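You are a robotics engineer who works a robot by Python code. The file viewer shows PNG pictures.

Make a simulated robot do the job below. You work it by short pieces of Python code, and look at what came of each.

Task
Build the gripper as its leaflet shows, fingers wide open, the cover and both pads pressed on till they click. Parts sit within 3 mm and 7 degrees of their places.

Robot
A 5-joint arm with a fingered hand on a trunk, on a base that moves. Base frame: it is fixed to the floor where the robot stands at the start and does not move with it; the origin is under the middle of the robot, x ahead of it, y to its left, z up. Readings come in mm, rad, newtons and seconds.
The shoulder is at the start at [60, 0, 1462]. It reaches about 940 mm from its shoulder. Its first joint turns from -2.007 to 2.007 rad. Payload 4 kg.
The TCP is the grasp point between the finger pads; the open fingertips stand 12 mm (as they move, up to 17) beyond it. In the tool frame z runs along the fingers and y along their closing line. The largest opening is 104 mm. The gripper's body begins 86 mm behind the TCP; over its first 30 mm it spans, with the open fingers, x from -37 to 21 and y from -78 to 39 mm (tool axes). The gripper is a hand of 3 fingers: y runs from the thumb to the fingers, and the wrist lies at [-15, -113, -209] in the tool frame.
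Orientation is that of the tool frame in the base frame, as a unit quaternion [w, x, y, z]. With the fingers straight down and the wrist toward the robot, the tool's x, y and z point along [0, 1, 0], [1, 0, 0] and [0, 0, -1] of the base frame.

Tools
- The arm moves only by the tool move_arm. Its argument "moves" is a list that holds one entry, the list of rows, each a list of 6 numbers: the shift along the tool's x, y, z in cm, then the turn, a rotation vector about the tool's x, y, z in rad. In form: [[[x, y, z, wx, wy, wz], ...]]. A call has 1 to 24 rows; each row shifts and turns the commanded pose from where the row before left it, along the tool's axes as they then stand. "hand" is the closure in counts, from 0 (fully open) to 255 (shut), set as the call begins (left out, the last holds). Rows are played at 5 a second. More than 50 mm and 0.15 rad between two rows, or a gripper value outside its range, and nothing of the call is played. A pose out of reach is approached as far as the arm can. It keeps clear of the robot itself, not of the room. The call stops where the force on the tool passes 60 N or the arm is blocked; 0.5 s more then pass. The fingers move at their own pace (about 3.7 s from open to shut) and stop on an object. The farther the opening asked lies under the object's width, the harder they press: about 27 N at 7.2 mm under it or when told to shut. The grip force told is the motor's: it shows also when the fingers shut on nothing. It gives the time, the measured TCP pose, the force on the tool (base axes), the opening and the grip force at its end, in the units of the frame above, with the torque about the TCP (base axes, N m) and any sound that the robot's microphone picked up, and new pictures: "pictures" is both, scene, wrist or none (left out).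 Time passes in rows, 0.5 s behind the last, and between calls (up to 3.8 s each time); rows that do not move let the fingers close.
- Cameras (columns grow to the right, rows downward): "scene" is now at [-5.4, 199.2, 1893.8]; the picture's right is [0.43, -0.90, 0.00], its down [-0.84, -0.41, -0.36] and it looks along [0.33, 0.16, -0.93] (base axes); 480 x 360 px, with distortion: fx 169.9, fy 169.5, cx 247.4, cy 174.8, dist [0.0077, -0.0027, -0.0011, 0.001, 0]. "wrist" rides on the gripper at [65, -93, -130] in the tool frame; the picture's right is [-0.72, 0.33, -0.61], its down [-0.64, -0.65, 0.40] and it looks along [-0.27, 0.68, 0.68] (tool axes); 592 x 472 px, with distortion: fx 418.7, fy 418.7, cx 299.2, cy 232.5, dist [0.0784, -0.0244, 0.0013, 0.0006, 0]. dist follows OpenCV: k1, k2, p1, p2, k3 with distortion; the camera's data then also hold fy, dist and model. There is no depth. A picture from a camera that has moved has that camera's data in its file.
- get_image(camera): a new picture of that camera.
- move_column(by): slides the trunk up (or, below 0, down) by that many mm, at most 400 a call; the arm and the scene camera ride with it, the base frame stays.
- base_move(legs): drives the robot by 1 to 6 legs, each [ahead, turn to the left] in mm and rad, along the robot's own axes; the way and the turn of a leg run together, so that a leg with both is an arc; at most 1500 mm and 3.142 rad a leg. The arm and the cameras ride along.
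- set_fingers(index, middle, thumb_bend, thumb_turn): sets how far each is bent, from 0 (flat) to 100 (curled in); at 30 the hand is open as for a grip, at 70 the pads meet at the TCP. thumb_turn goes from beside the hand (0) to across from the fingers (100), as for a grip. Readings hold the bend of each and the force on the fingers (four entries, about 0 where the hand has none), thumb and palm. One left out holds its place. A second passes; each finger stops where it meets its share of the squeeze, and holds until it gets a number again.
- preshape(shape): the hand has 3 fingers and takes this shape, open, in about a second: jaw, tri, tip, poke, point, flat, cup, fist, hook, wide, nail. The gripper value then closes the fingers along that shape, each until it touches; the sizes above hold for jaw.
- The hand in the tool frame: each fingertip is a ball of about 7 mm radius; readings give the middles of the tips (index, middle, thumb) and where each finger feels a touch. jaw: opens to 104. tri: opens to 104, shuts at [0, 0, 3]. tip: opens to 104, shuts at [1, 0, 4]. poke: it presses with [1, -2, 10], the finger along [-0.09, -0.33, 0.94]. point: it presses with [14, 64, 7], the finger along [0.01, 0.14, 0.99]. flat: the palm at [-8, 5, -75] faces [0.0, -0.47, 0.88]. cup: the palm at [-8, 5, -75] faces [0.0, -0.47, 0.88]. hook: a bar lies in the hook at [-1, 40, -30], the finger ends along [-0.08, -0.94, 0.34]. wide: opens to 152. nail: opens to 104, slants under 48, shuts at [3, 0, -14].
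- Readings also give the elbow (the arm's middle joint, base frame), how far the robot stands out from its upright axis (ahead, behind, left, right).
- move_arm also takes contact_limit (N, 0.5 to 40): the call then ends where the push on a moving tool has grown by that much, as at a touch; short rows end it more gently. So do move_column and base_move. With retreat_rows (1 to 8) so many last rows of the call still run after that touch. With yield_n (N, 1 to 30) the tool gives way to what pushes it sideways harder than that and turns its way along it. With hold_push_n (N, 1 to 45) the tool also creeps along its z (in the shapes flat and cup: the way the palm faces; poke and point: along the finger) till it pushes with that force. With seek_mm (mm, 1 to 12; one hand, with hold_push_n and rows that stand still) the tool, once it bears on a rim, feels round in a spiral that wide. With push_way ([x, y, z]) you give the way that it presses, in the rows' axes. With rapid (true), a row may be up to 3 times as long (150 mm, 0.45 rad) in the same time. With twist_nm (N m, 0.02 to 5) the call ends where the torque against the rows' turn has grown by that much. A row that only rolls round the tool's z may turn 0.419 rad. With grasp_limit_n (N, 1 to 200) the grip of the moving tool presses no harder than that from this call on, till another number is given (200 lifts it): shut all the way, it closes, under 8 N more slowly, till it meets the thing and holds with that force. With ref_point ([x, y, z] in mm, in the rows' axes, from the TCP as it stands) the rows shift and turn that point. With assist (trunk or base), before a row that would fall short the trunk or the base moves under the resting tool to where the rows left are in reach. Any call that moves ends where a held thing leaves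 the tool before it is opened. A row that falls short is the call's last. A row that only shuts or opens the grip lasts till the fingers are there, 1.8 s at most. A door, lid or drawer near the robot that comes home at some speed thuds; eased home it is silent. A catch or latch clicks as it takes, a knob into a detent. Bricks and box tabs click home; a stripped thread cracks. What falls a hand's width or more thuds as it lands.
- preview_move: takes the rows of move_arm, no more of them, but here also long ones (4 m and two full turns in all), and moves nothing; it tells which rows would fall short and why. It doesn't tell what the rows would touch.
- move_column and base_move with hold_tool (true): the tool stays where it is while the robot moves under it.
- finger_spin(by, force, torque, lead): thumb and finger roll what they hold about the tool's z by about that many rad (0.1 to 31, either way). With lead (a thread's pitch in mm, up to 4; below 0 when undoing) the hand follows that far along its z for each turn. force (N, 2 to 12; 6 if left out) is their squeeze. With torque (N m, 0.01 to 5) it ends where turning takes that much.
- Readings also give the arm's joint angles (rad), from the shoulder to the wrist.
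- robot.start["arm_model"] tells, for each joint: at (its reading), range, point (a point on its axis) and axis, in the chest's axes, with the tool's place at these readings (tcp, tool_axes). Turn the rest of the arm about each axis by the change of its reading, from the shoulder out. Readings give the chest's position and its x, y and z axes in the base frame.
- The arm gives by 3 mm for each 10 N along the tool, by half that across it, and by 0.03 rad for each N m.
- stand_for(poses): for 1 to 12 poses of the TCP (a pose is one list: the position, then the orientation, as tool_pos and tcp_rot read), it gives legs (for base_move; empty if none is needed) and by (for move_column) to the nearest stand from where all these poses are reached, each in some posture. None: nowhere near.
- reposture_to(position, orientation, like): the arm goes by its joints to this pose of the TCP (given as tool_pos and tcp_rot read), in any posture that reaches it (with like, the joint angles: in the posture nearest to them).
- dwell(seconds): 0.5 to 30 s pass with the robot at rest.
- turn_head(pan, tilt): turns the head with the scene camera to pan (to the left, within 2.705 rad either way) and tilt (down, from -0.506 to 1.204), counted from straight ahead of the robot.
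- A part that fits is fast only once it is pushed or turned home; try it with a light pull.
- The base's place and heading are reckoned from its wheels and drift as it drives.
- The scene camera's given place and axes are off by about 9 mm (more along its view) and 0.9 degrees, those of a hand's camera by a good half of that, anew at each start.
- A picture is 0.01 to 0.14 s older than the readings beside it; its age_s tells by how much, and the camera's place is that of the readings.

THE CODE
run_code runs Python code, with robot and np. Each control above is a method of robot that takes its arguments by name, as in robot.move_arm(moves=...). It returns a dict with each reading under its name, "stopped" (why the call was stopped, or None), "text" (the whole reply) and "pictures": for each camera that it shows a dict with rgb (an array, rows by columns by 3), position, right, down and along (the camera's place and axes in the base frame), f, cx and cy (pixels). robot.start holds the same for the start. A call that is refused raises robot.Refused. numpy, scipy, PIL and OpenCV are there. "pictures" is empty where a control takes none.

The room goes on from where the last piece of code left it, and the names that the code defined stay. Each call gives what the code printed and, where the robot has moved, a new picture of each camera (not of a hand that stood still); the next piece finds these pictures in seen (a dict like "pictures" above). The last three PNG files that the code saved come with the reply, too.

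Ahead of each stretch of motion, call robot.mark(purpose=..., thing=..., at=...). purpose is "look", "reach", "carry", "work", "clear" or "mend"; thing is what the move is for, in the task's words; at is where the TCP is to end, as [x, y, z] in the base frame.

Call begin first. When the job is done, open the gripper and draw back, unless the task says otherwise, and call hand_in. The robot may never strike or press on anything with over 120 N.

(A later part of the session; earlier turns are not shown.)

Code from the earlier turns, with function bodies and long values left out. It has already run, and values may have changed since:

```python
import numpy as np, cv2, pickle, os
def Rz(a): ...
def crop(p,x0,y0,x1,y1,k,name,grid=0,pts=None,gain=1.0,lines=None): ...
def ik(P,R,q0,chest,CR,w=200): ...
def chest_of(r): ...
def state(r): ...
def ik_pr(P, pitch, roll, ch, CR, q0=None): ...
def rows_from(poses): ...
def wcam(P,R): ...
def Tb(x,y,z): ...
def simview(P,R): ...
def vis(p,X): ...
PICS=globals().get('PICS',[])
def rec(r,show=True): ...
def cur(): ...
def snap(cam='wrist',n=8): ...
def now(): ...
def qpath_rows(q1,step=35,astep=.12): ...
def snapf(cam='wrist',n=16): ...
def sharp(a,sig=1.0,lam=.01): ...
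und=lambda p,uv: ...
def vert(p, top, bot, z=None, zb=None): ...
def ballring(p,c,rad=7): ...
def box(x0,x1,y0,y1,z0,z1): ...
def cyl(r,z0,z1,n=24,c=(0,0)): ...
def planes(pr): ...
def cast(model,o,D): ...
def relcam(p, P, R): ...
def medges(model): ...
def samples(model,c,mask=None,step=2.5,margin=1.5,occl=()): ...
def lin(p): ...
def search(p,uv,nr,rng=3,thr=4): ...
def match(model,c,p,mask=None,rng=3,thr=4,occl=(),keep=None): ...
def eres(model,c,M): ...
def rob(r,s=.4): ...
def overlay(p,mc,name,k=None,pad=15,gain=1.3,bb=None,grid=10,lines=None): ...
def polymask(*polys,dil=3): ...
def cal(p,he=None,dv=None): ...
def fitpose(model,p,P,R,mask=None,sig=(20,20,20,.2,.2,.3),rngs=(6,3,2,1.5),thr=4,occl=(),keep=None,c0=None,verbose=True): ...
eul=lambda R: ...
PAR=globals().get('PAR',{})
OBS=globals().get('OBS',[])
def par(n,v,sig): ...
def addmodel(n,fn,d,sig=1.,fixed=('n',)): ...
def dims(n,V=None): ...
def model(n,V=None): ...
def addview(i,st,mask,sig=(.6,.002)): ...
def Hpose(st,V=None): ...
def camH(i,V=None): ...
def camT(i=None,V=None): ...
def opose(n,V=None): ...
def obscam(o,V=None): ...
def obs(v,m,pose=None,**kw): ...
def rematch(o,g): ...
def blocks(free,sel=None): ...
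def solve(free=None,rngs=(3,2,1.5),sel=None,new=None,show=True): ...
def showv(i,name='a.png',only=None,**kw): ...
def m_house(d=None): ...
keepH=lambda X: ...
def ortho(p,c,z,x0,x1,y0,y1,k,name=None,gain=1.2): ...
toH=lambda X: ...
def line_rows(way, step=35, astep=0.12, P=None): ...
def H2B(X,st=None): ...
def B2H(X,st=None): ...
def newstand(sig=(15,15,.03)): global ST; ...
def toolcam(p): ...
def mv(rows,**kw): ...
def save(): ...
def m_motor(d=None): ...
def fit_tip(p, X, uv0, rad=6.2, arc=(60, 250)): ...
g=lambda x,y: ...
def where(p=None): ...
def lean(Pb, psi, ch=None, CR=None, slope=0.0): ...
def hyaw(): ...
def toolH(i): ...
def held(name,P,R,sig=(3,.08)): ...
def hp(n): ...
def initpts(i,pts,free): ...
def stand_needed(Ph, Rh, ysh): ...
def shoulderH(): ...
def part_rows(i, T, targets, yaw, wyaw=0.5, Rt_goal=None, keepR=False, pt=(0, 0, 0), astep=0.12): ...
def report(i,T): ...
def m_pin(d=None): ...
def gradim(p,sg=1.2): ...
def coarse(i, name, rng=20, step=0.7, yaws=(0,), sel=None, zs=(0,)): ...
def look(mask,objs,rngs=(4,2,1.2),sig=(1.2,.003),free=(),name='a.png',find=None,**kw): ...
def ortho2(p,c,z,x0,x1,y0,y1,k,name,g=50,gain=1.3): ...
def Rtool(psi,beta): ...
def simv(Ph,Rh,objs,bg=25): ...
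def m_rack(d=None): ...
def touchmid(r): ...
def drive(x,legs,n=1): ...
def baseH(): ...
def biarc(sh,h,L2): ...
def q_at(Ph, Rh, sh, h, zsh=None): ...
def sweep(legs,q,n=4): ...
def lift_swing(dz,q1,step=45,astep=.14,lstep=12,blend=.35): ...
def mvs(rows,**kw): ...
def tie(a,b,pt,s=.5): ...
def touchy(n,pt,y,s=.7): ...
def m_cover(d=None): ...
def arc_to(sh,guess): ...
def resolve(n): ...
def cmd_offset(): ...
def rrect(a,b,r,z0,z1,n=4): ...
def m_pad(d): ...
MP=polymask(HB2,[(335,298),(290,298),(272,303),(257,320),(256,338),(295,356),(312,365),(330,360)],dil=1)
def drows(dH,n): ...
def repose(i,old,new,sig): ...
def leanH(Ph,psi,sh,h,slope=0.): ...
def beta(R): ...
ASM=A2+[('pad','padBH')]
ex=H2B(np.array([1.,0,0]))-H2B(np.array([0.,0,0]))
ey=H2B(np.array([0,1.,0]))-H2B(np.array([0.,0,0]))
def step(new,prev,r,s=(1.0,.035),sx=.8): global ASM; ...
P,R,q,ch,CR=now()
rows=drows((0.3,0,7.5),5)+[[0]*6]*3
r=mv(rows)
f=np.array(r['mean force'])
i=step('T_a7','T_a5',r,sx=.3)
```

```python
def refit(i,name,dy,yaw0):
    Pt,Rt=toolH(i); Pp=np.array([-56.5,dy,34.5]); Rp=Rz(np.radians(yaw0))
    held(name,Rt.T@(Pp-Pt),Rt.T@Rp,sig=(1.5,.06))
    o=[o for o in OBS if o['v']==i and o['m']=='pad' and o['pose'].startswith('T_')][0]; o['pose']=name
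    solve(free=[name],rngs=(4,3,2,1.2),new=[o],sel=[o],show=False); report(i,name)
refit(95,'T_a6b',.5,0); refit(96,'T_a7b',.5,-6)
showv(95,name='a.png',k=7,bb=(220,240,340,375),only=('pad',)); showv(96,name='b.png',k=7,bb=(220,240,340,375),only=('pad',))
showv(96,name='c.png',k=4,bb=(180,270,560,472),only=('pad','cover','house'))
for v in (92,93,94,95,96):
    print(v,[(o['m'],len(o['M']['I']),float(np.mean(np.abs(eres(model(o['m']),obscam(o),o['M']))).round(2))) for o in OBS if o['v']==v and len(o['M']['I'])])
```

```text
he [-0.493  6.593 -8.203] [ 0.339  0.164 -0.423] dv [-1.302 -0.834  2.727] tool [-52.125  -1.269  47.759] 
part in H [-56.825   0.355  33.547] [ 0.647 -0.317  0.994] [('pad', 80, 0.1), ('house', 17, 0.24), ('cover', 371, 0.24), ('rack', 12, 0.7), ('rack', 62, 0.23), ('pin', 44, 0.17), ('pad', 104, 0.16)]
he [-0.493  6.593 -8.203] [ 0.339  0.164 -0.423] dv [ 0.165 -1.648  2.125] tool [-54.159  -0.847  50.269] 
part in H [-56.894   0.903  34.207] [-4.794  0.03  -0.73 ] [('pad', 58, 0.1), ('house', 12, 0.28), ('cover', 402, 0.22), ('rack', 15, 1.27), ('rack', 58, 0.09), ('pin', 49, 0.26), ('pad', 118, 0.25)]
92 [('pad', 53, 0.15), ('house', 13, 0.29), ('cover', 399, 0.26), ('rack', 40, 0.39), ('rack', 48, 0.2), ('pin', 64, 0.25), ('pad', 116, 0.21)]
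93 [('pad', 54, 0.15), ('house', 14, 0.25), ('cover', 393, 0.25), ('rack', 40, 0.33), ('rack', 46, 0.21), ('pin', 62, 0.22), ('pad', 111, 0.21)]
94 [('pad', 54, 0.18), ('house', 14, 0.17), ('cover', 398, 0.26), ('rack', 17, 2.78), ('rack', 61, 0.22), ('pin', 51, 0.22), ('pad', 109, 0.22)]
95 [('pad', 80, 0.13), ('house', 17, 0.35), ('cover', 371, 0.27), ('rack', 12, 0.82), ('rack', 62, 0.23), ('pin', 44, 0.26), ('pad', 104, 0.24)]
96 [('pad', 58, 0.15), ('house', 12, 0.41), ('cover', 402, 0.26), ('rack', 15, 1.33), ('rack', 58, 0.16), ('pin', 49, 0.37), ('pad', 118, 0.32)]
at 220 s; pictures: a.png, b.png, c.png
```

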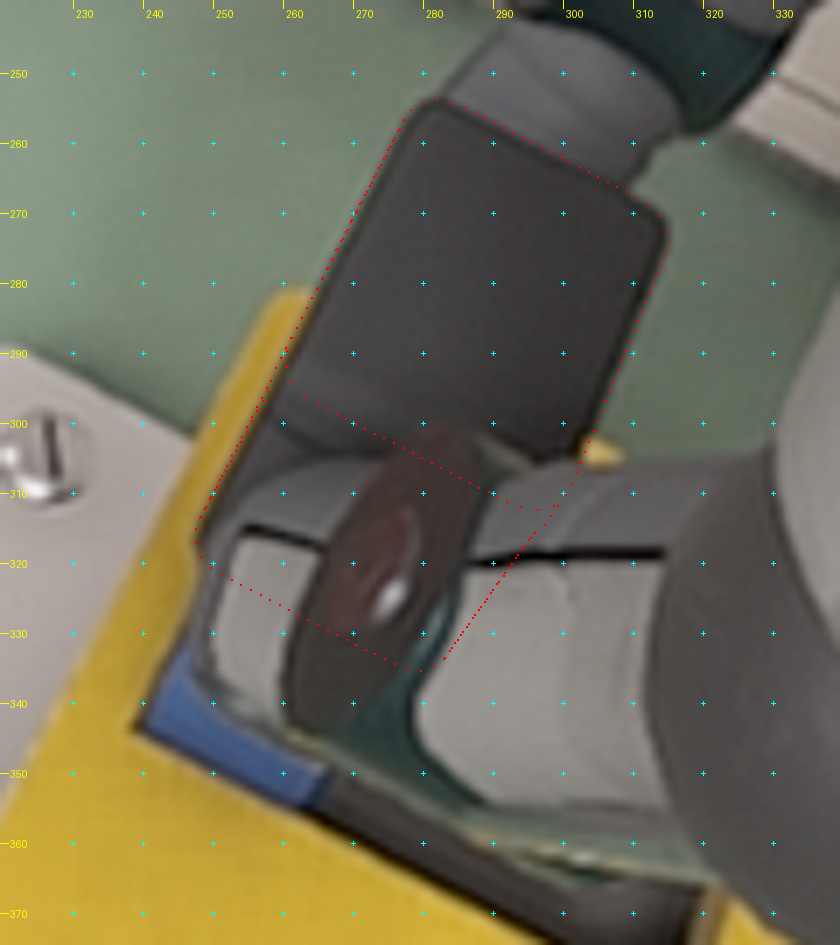

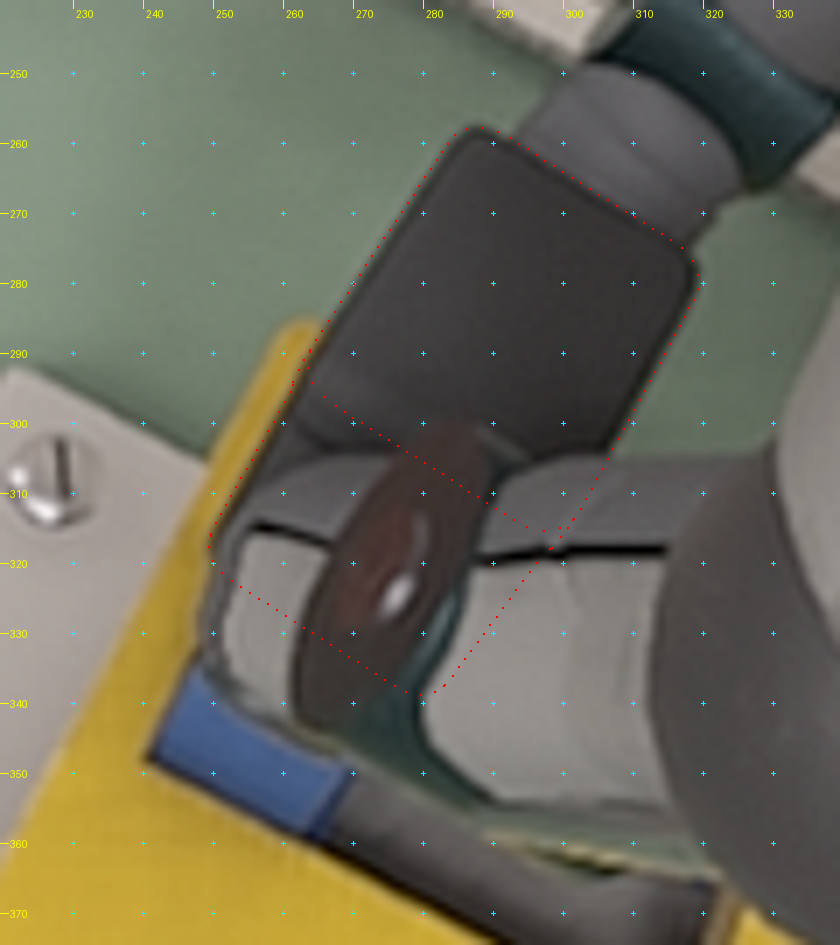

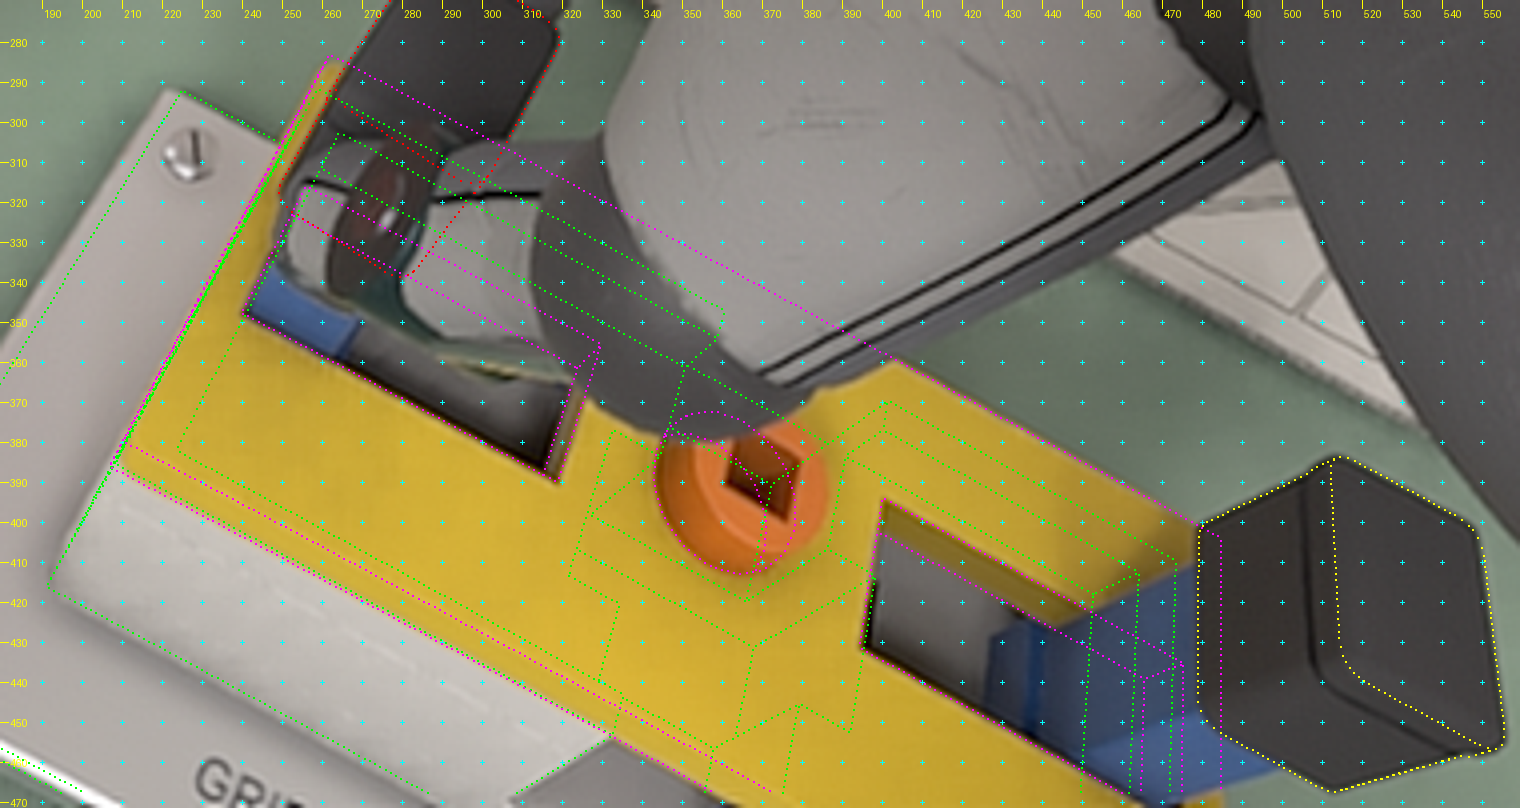

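```python
P,R,q,ch,CR=now()
robot.mark(purpose='work',thing='pad',at=[float(x) for x in P])
rows=[[0]*6]*2+drows((0.8,-0.3,13.0),7)+[[0]*6]*2
r=mv(rows,grasp_limit_n=8,hand=255,contact_limit=4.5)
print([l for l in r['text'].split('\n') if 'heard' in l or 'stop' in l or 'force' in l])
i=step('T_a8','T_a7b',r,s=(1.5,.06),sx=.3); print(i)
```

```text
{'stopped': "stopped in row 7: the force on the tool changed by as much as was asked; the commanded pose now lies on the row's line, as far along as the tool got", 't': 222.1, 'tool_pos': [533.8, 250.6, 905.9], 'tcp_rot': [-0.151, 0.421, 0.891, 0.078], 'ft_force': [0.0, -0.4, 0.2], 'wrist_torque': [0.01, 0.03, 0.01], 'grip_width': 21.0, 'grasp_force': 8.5, 'bend': [61.0, 100.0, 63.0, 100.0], 'finger forces': [6.4, 0.1, 0.0, 0.0, 6.4, 0.1], 'fingertips': [[0.0, 18.0, 3.7], [-8.8, -1.8, -59.0], [1.9, -16.1, 2.8]], 'joint angles': [-1.304, 0.567, 0.0, 2.039, 0.0, -0.195, 0.524], 'robot x, y, heading': [241.1, -255.0, -0.209], 'chest position': [241.8, -256.4, 1116.7]}
extra {'touch': [[-0.2, 12.7, 3.7], None, [0.9, -11.1, 3.1]], "joints allow a turn about the tool's z of": [0.0, 0.0], 'stopped in row 7': "the force on the tool changed by as much as was asked; the commanded pose now lies on the row's line, as far along as the tool got"}
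['ft_force: [0.0, -0.4, 0.2]', 'grasp_force: 8.5', 'finger forces: [6.4, 0.1, 0.0, 0.0, 6.4, 0.1]', "stopped in row 7: the force on the tool changed by as much as was asked; the commanded pose now lies on the row's line, as far along as the tool got"]
snap 97 wrist
tool H [-52.24    1.295  50.916] [90.284 -0.679 19.559] | by cam [-51.108  -0.24   51.153] [90.203 -0.801 19.618]
coarse dv97 [8369.59   -0.8     0.8     0.      0.  ]
he [-0.493  6.593 -8.203] [ 0.339  0.164 -0.423] dv [-1.283  0.455  2.246] tool [-52.782  -1.355  53.054] 
part in H [-54.621  -0.145  36.886] [-2.031  0.432 -0.658] [('pad', 80, 0.1), ('house', 13, 0.14), ('cover', 360, 0.2), ('rack', 16, 0.4), ('rack', 56, 0.09), ('pin', 48, 0.32), ('pad', 125, 0.2)]
rackLH4@a8 [-55.89   0.37  -9.7 ] 1.2
rackRH5@a8 [55.26  0.95 -9.79] 179.8
pinH6@a8 [ 0.5   0.49 -9.91] -3.8
97
at 222 s; pictures: scene, wrist, a.png
```

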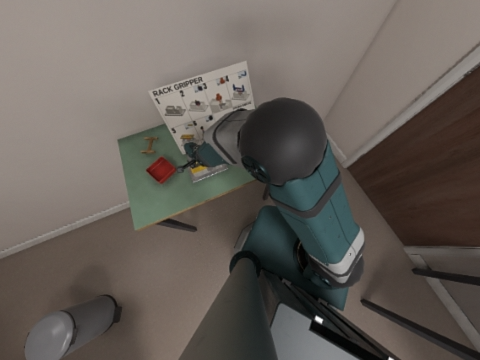

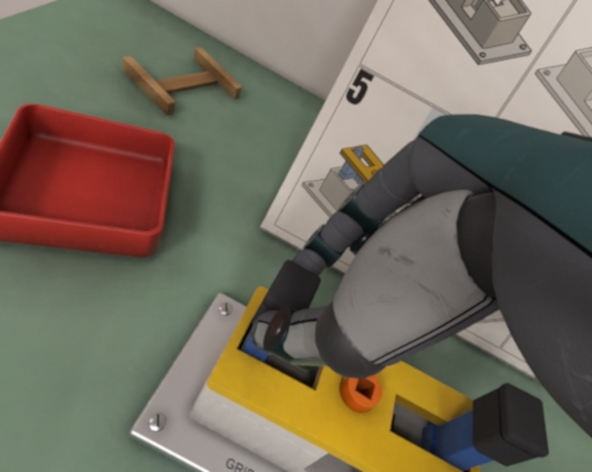

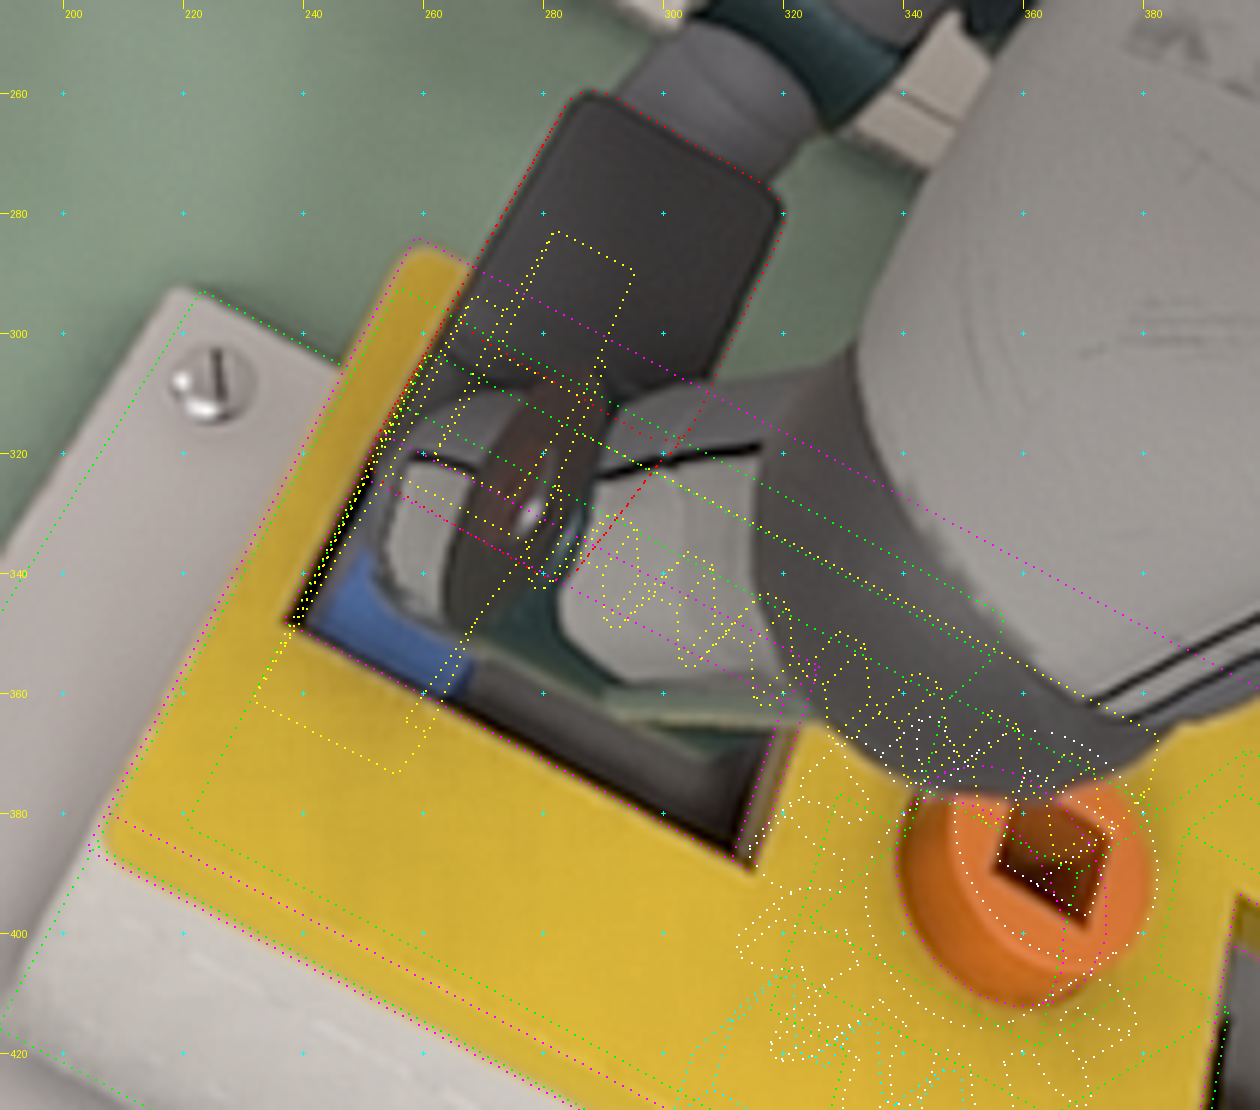

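```python
P,R,q,ch,CR=now()
rows=drows((-0.6,0.2,9.5),6)+[[0]*6]*2
r=mv(rows,contact_limit=3.5)
print([l for l in r['text'].split('\n') if 'heard' in l or 'stop' in l or 'force' in l])
PAR[ASM[2][1]][0]=-55.0
i=step('T_a9','T_a8',r,s=(1.,.04),sx=.5); print(i)
```

```text
{'stopped': None, 't': 223.9, 'tool_pos': [533.6, 252.1, 915.9], 'tcp_rot': [-0.151, 0.421, 0.891, 0.078], 'ft_force': [-0.6, -0.2, 0.0], 'wrist_torque': [0.01, -0.03, -0.02], 'grip_width': 21.8, 'grasp_force': 7.5, 'bend': [61.0, 100.0, 62.0, 100.0], 'finger forces': [6.5, 0.1, 0.0, 0.0, 6.7, 0.0], 'fingertips': [[0.0, 18.0, 3.7], [-8.8, -1.8, -59.0], [0.7, -16.4, 1.9]], 'joint angles': [-1.304, 0.545, 0.0, 2.037, 0.0, -0.173, 0.524], 'robot x, y, heading': [241.1, -255.0, -0.209], 'chest position': [241.9, -256.3, 1116.7]}
extra {'mean force': [0.07, 0.02, -0.21], 'touch': [[0.5, 13.6, 4.2], None, [-0.4, -11.1, 3.1]], "joints allow a turn about the tool's z of": [0.0, 0.0]}
['ft_force: [-0.6, -0.2, 0.0]', 'mean force: [0.07, 0.02, -0.21]', 'grasp_force: 7.5', 'finger forces: [6.5, 0.1, 0.0, 0.0, 6.7, 0.0]']
snap 98 wrist
tool H [-53.531   2.084  60.916] [90.284 -0.679 19.559] | by cam [-54.304   0.168  60.437] [90.284 -0.778 19.545]
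coarse dv98 [10031.97     0.8     -0.8      0.       0.  ]
he [-0.493  6.593 -8.203] [ 0.339  0.164 -0.423] dv [-0.146 -0.659  2.44 ] tool [-53.846  -0.76   62.59 ] 
part in H [-54.575   0.637  46.466] [-0.54  -1.586 -0.177] [('pad', 52, 0.16), ('house', 11, 0.5), ('cover', 393, 0.22), ('rack', 53, 0.42), ('rack', 47, 0.1), ('pin', 60, 0.52), ('pad', 111, 0.28)]
rackLH4@a9 [-55.15   0.25  -9.7 ] 1.3
rackRH5@a9 [55.33  0.89 -9.79] 179.8
pinH6@a9 [ 0.43  0.25 -9.95] -5.1
98
at 224 s; pictures: scene, wrist, a.png
```

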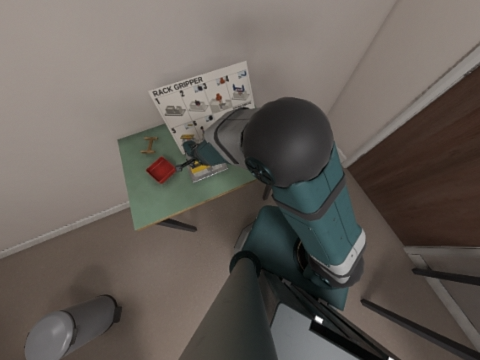

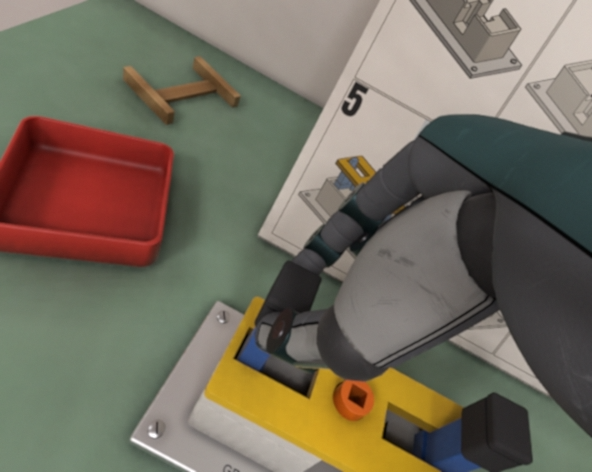

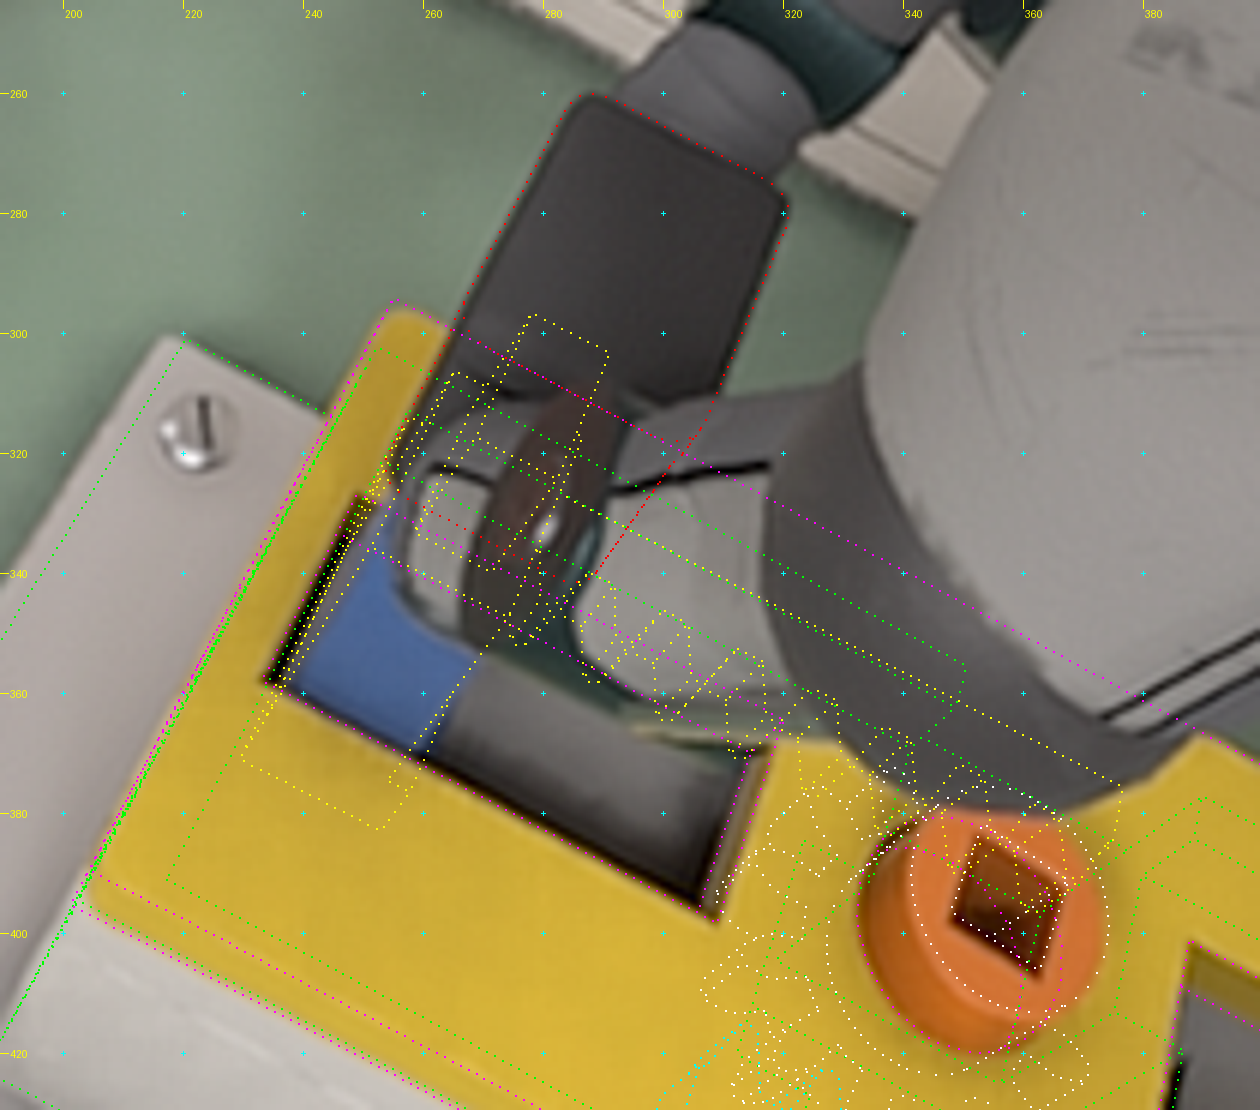

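```python
P,R,q,ch,CR=now()
rows=drows((-0.4,-0.2,-8.5),5)+drows((0,0,-8.2),11)+[[0]*6]*2
r=mv(rows,grasp_limit_n=12,hand=255,contact_limit=12)
print([l for l in r['text'].split('\n') if 'heard' in l or 'stop' in l or 'force' in l])
if 'mean force' in r: f=np.array(r['mean force']); print('force H',f@ex,f@ey,f[2])
i=step('T_a10','T_a9',r,s=(1.5,.04),sx=.5); print(i)
```

```text
{'stopped': None, 't': 227.7, 'tool_pos': [532.5, 250.0, 903.3], 'tcp_rot': [-0.151, 0.422, 0.891, 0.08], 'ft_force': [-0.5, -0.7, 6.5], 'wrist_torque': [0.04, 0.01, 0.0], 'grip_width': 21.3, 'grasp_force': 12.0, 'bend': [62.0, 100.0, 63.0, 100.0], 'finger forces': [10.9, 0.1, 0.0, 0.0, 11.9, 0.0], 'fingertips': [[0.9, 16.7, 3.4], [-8.8, -1.8, -59.0], [-0.5, -15.9, 3.3]], 'joint angles': [-1.306, 0.576, 0.0, 2.035, 0.0, -0.202, 0.525], 'robot x, y, heading': [241.2, -255.0, -0.209], 'chest position': [241.6, -256.9, 1116.7]}
extra {'mean force': [-0.18, -1.25, 6.05], 'touch': [[0.0, 12.8, 3.1], None, [0.5, -11.3, 3.5]], "joints allow a turn about the tool's z of": [0.0, 0.0], 'heard': 'snap'}
['ft_force: [-0.5, -0.7, 6.5]', 'mean force: [-0.18, -1.25, 6.05]', 'grasp_force: 12.0', 'finger forces: [10.9, 0.1, 0.0, 0.0, 11.9, 0.0]', 'heard: snap']
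force H 0.8578828023217335 -0.9267885937367737 6.05
snap 99 wrist
tool H [-52.592  -0.093  48.316] [90.147 -0.865 19.648] | by cam [-54.527   0.834  48.21 ] [90.33  -0.895 19.616]
coarse dv99 [9611.72   -0.8    -1.6     0.      0.  ]
he [-0.493  6.593 -8.203] [ 0.339  0.164 -0.423] dv [-1.218 -1.181  2.302] tool [-54.469  -1.442  50.077] 
part in H [-55.435   0.057  34.373] [-1.045 -0.741  0.156] [('pad', 76, 0.11), ('house', 12, 0.29), ('cover', 403, 0.24), ('rack', 14, 0.42), ('rack', 56, 0.14), ('pin', 53, 0.54), ('pad', 109, 0.25)]
rackLH4@a10 [-55.94   0.26  -9.7 ] 1.2
rackRH5@a10 [55.29  0.92 -9.79] 179.8
pinH6@a10 [ 0.36  0.   -9.99] -4.8
99
at 228 s; pictures: scene, wrist, a.png
```

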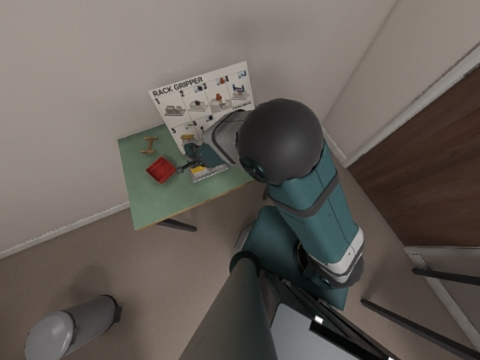

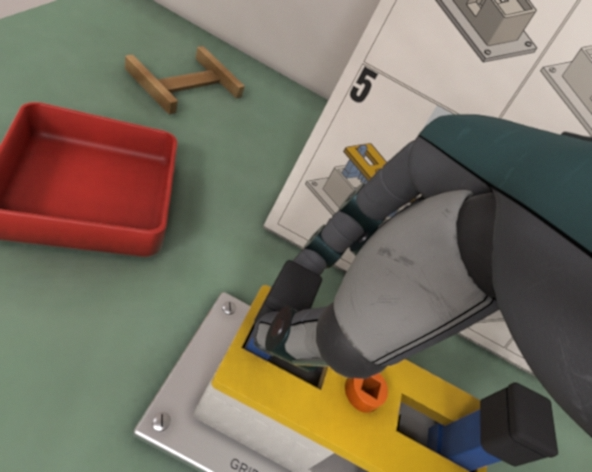

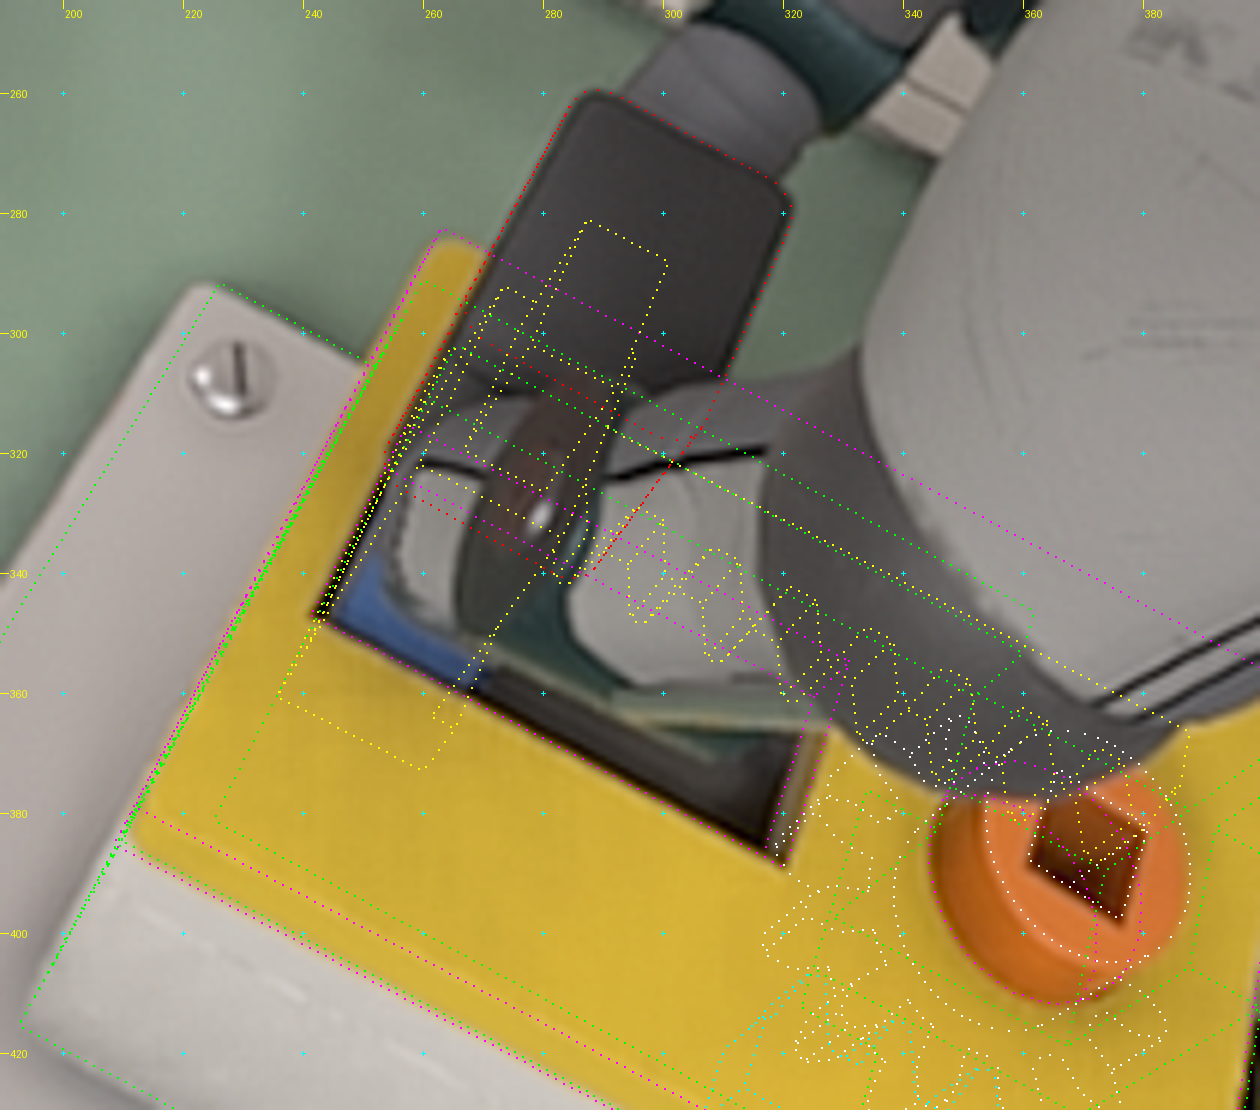

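```python
print(PAR['d_pin'])
def pinfit(v,show=None):
    o=[o for o in OBS if o['v']==v and o['m']=='pin'][0]
    n='pinfit%d'%v; p0=PAR[o['pose']].copy(); p0[3]=0 if False else p0[3]
    if v>=96: p0[1]=-.4
    par(n,p0,[1,1,.3,.3]); o['pose']=n
    solve(free=[n],rngs=(3,2,1.5,1.2),new=[o],sel=[o],show=False)
    e=eres(model('pin'),obscam(o),o['M']); print(v,np.round(PAR[n][:3],2),np.degrees(PAR[n][3]).round(1),len(e),np.abs(e).mean().round(2))
for v in (84,85,91,92,93,94,95,96,97,98,99): pinfit(v)
showv(98,name='a.png',k=14,bb=(320,370,385,430),only=('pin',))
crop(PICS[98],320,370,385,430,14,'b.png',grid=10)
```

```text
[17.084 11.338  9.626  9.028 27.331  1.513  0.689  4.231  1.868]
84 [ 0.5   0.63 -9.9 ] -1.6 68 0.21
85 [ 0.65  0.5  -9.92] -0.4 59 0.2
91 [ 0.41  0.66 -9.91] -2.2 63 0.2
92 [ 0.47  0.69 -9.91] -2.5 64 0.24
93 [ 0.43  0.68 -9.9 ] -2.5 62 0.22
94 [ 0.63  0.64 -9.9 ] -1.8 54 0.22
95 [ 0.65  0.6  -9.9 ] -3.6 44 0.26
96 [ 0.65 -0.54 -9.9 ] -0.3 62 0.24
97 [ 0.29 -0.65 -9.93] -2.7 58 0.18
98 [ 0.19 -0.6  -9.95] -3.5 67 0.2
99 [ 0.21 -0.59 -9.99] -3.1 55 0.17
at 228 s; pictures: a.png, b.png
```

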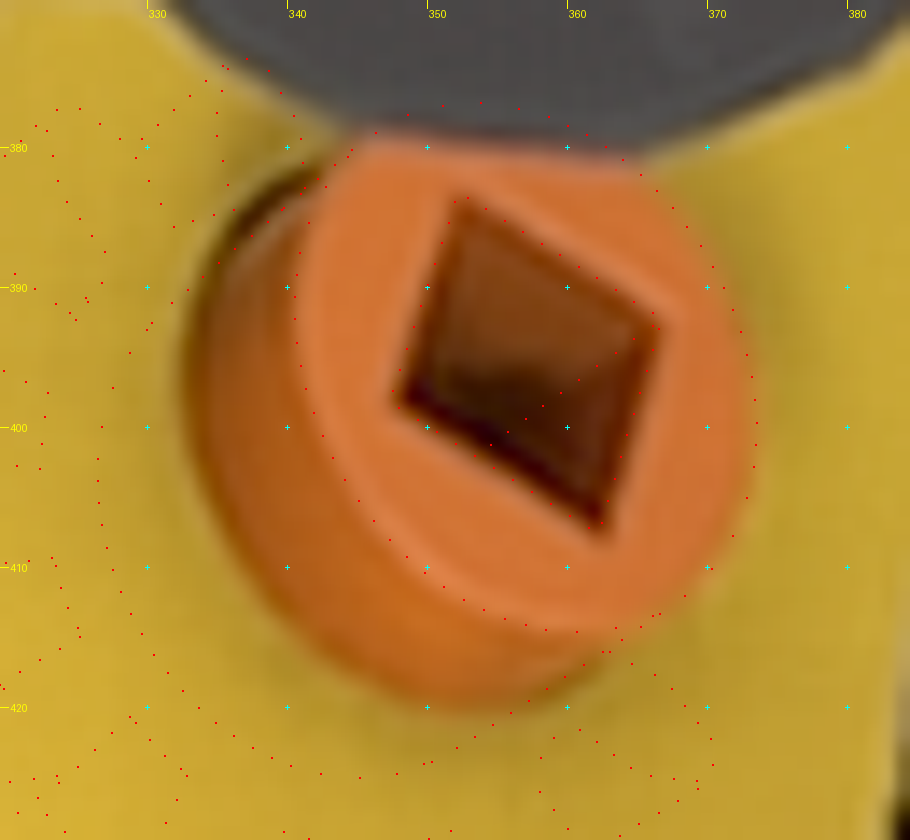

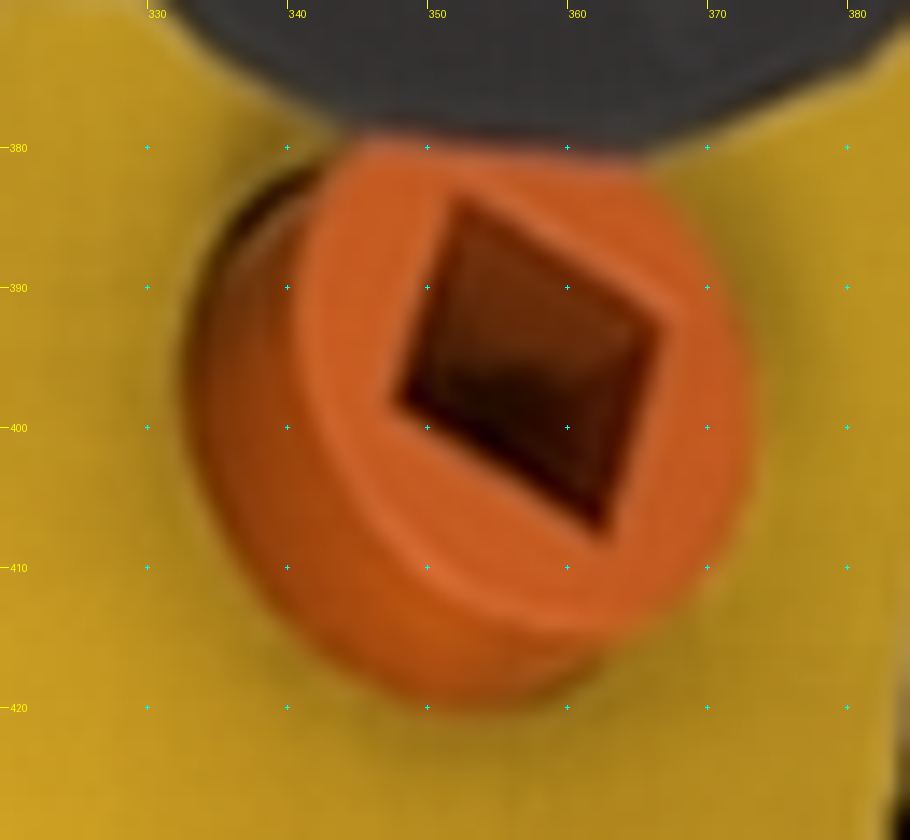

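```python
ASM[4]=('pin','pinfit99'); PAR[ASM[2][1]][0]=-55.4
P,R,q,ch,CR=now()
rows=drows((-0.2,0,3.6),4)+drows((0,0,1.6),3)+[[0]*6]*4
r=mv(rows,grasp_limit_n=7,hand=255)
print([l for l in r['text'].split('\n') if 'heard' in l or 'stop' in l or 'force' in l])
f=np.array(r['mean force']); print('force H',f@ex,f@ey,f[2])
i=step('T_a11','T_a10',r,s=(1.,.04),sx=.2); print(i)
```

```text
{'stopped': None, 't': 230.0, 'tool_pos': [531.7, 251.1, 904.3], 'tcp_rot': [-0.151, 0.422, 0.891, 0.079], 'ft_force': [0.4, -0.4, 0.8], 'wrist_torque': [0.0, 0.01, -0.07], 'grip_width': 20.7, 'grasp_force': 7.2, 'bend': [62.0, 100.0, 63.0, 100.0], 'finger forces': [6.0, 0.0, 0.0, 0.1, 6.9, 0.0], 'fingertips': [[0.3, 16.9, 4.2], [-8.5, -3.2, -58.5], [0.2, -17.2, 2.8]], 'joint angles': [-1.306, 0.572, 0.0, 2.035, 0.0, -0.197, 0.525], 'robot x, y, heading': [241.1, -255.0, -0.209], 'chest position': [241.8, -256.5, 1116.7]}
extra {'mean force': [-0.27, -0.85, 0.8], 'touch': [[1.5, 12.5, 3.8], None, [0.2, -11.3, 3.3]], "joints allow a turn about the tool's z of": [0.0, 0.0]}
['ft_force: [0.4, -0.4, 0.8]', 'mean force: [-0.27, -0.85, 0.8]', 'grasp_force: 7.2', 'finger forces: [6.0, 0.0, 0.0, 0.1, 6.9, 0.0]']
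force H 0.4904389529846645 -0.7448957198127004 0.8
snap 100 wrist
tool H [-53.95   -0.022  49.316] [90.165 -0.763 19.6  ] | by cam [-54.169   0.831  49.163] [90.258 -0.69  19.641]
coarse dv100 [9798.24   -0.     -0.8     0.      0.  ]
he [-0.493  6.593 -8.203] [ 0.339  0.164 -0.423] dv [-1.281 -0.758  2.408] tool [-54.491  -0.963  51.328] 
part in H [-55.631   0.142  35.237] [-0.981 -0.857  0.923] [('pad', 75, 0.12), ('house', 14, 0.41), ('cover', 404, 0.22), ('rack', 15, 0.21), ('rack', 58, 0.13), ('pin', 51, 0.13), ('pad', 117, 0.22)]
rackLH4@a11 [-55.42   0.26  -9.7 ] 1.2
rackRH5@a11 [55.28  0.92 -9.79] 179.8
pinfit99@a11 [ 0.24 -0.61 -9.99] -2.9
100
at 230 s; pictures: scene, wrist, a.png
```

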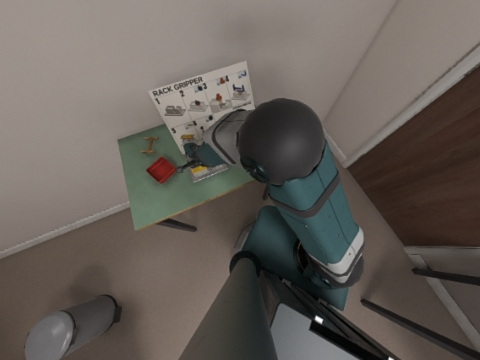

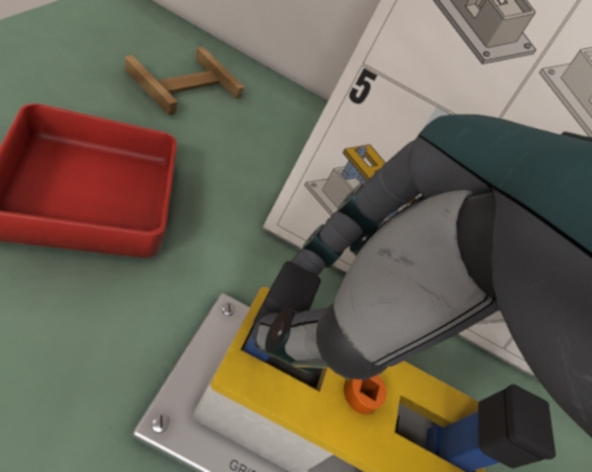

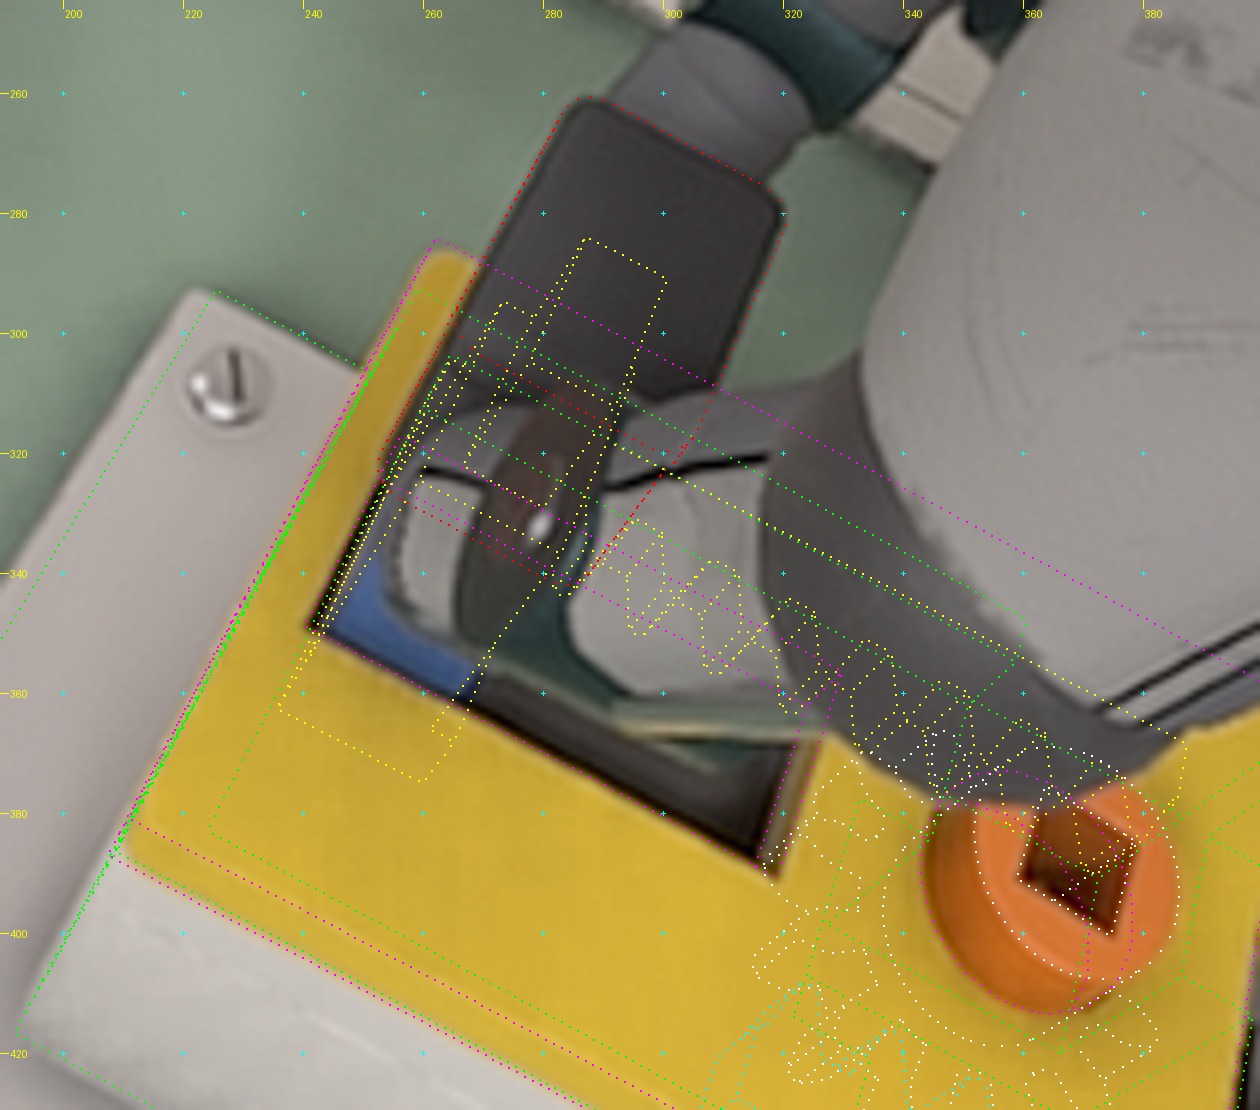

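```python
P,R,q,ch,CR=now()
rows=drows((0,0,1.8),3)+[[0]*6]*4
r=mv(rows)
print([l for l in r['text'].split('\n') if 'heard' in l or 'stop' in l or 'force' in l])
f=np.array(r['mean force']); print('force H',f@ex,f@ey,f[2])
i=step('T_a12','T_a11',r,s=(1.,.04),sx=.2); print(i)
```

```text
{'stopped': None, 't': 231.5, 'tool_pos': [531.8, 252.1, 906.1], 'tcp_rot': [-0.151, 0.421, 0.891, 0.078], 'ft_force': [-0.3, 0.5, -2.1], 'wrist_torque': [0.04, 0.0, 0.01], 'grip_width': 20.0, 'grasp_force': 7.4, 'bend': [61.0, 100.0, 63.0, 100.0], 'finger forces': [6.1, 0.1, 0.0, 0.0, 6.0, 0.0], 'fingertips': [[-0.1, 18.2, 3.5], [-8.5, -3.2, -58.5], [0.2, -17.2, 2.8]], 'joint angles': [-1.307, 0.567, 0.0, 2.035, 0.0, -0.192, 0.525], 'robot x, y, heading': [241.1, -255.0, -0.209], 'chest position': [242.0, -256.1, 1116.6]}
extra {'mean force': [0.52, -0.11, -2.73], 'touch': [[-0.4, 13.2, 3.8], None, [-0.2, -10.3, 2.9]], "joints allow a turn about the tool's z of": [0.0, 0.0]}
['ft_force: [-0.3, 0.5, -2.1]', 'mean force: [0.52, -0.11, -2.73]', 'grasp_force: 7.4', 'finger forces: [6.1, 0.1, 0.0, 0.0, 6.0, 0.0]']
force H 0.4128309330408314 0.3347695038748543 -2.73
snap 101 wrist
tool H [-54.664   0.685  51.116] [90.284 -0.679 19.559] | by cam [-54.616  -0.493  51.224] [90.294 -0.642 19.507]
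coarse dv101 [10253.79     0.8     -0.       0.       0.  ]
he [-0.493  6.593 -8.203] [ 0.339  0.164 -0.423] dv [-0.275 -0.008  2.144] tool [-54.988  -1.014  53.129] 
part in H [-56.131   0.161  36.544] [-1.299 -1.347  1.227] [('pad', 52, 0.16), ('house', 15, 0.29), ('cover', 394, 0.21), ('rack', 13, 0.22), ('rack', 56, 0.11), ('pin', 57, 0.18), ('pad', 116, 0.23)]
rackLH4@a12 [-55.47   0.27  -9.7 ] 1.2
rackRH5@a12 [55.29  0.94 -9.79] 179.8
pinfit99@a12 [ 0.24 -0.62 -9.99] -3.1
101
at 232 s; pictures: scene, wrist, a.png
```

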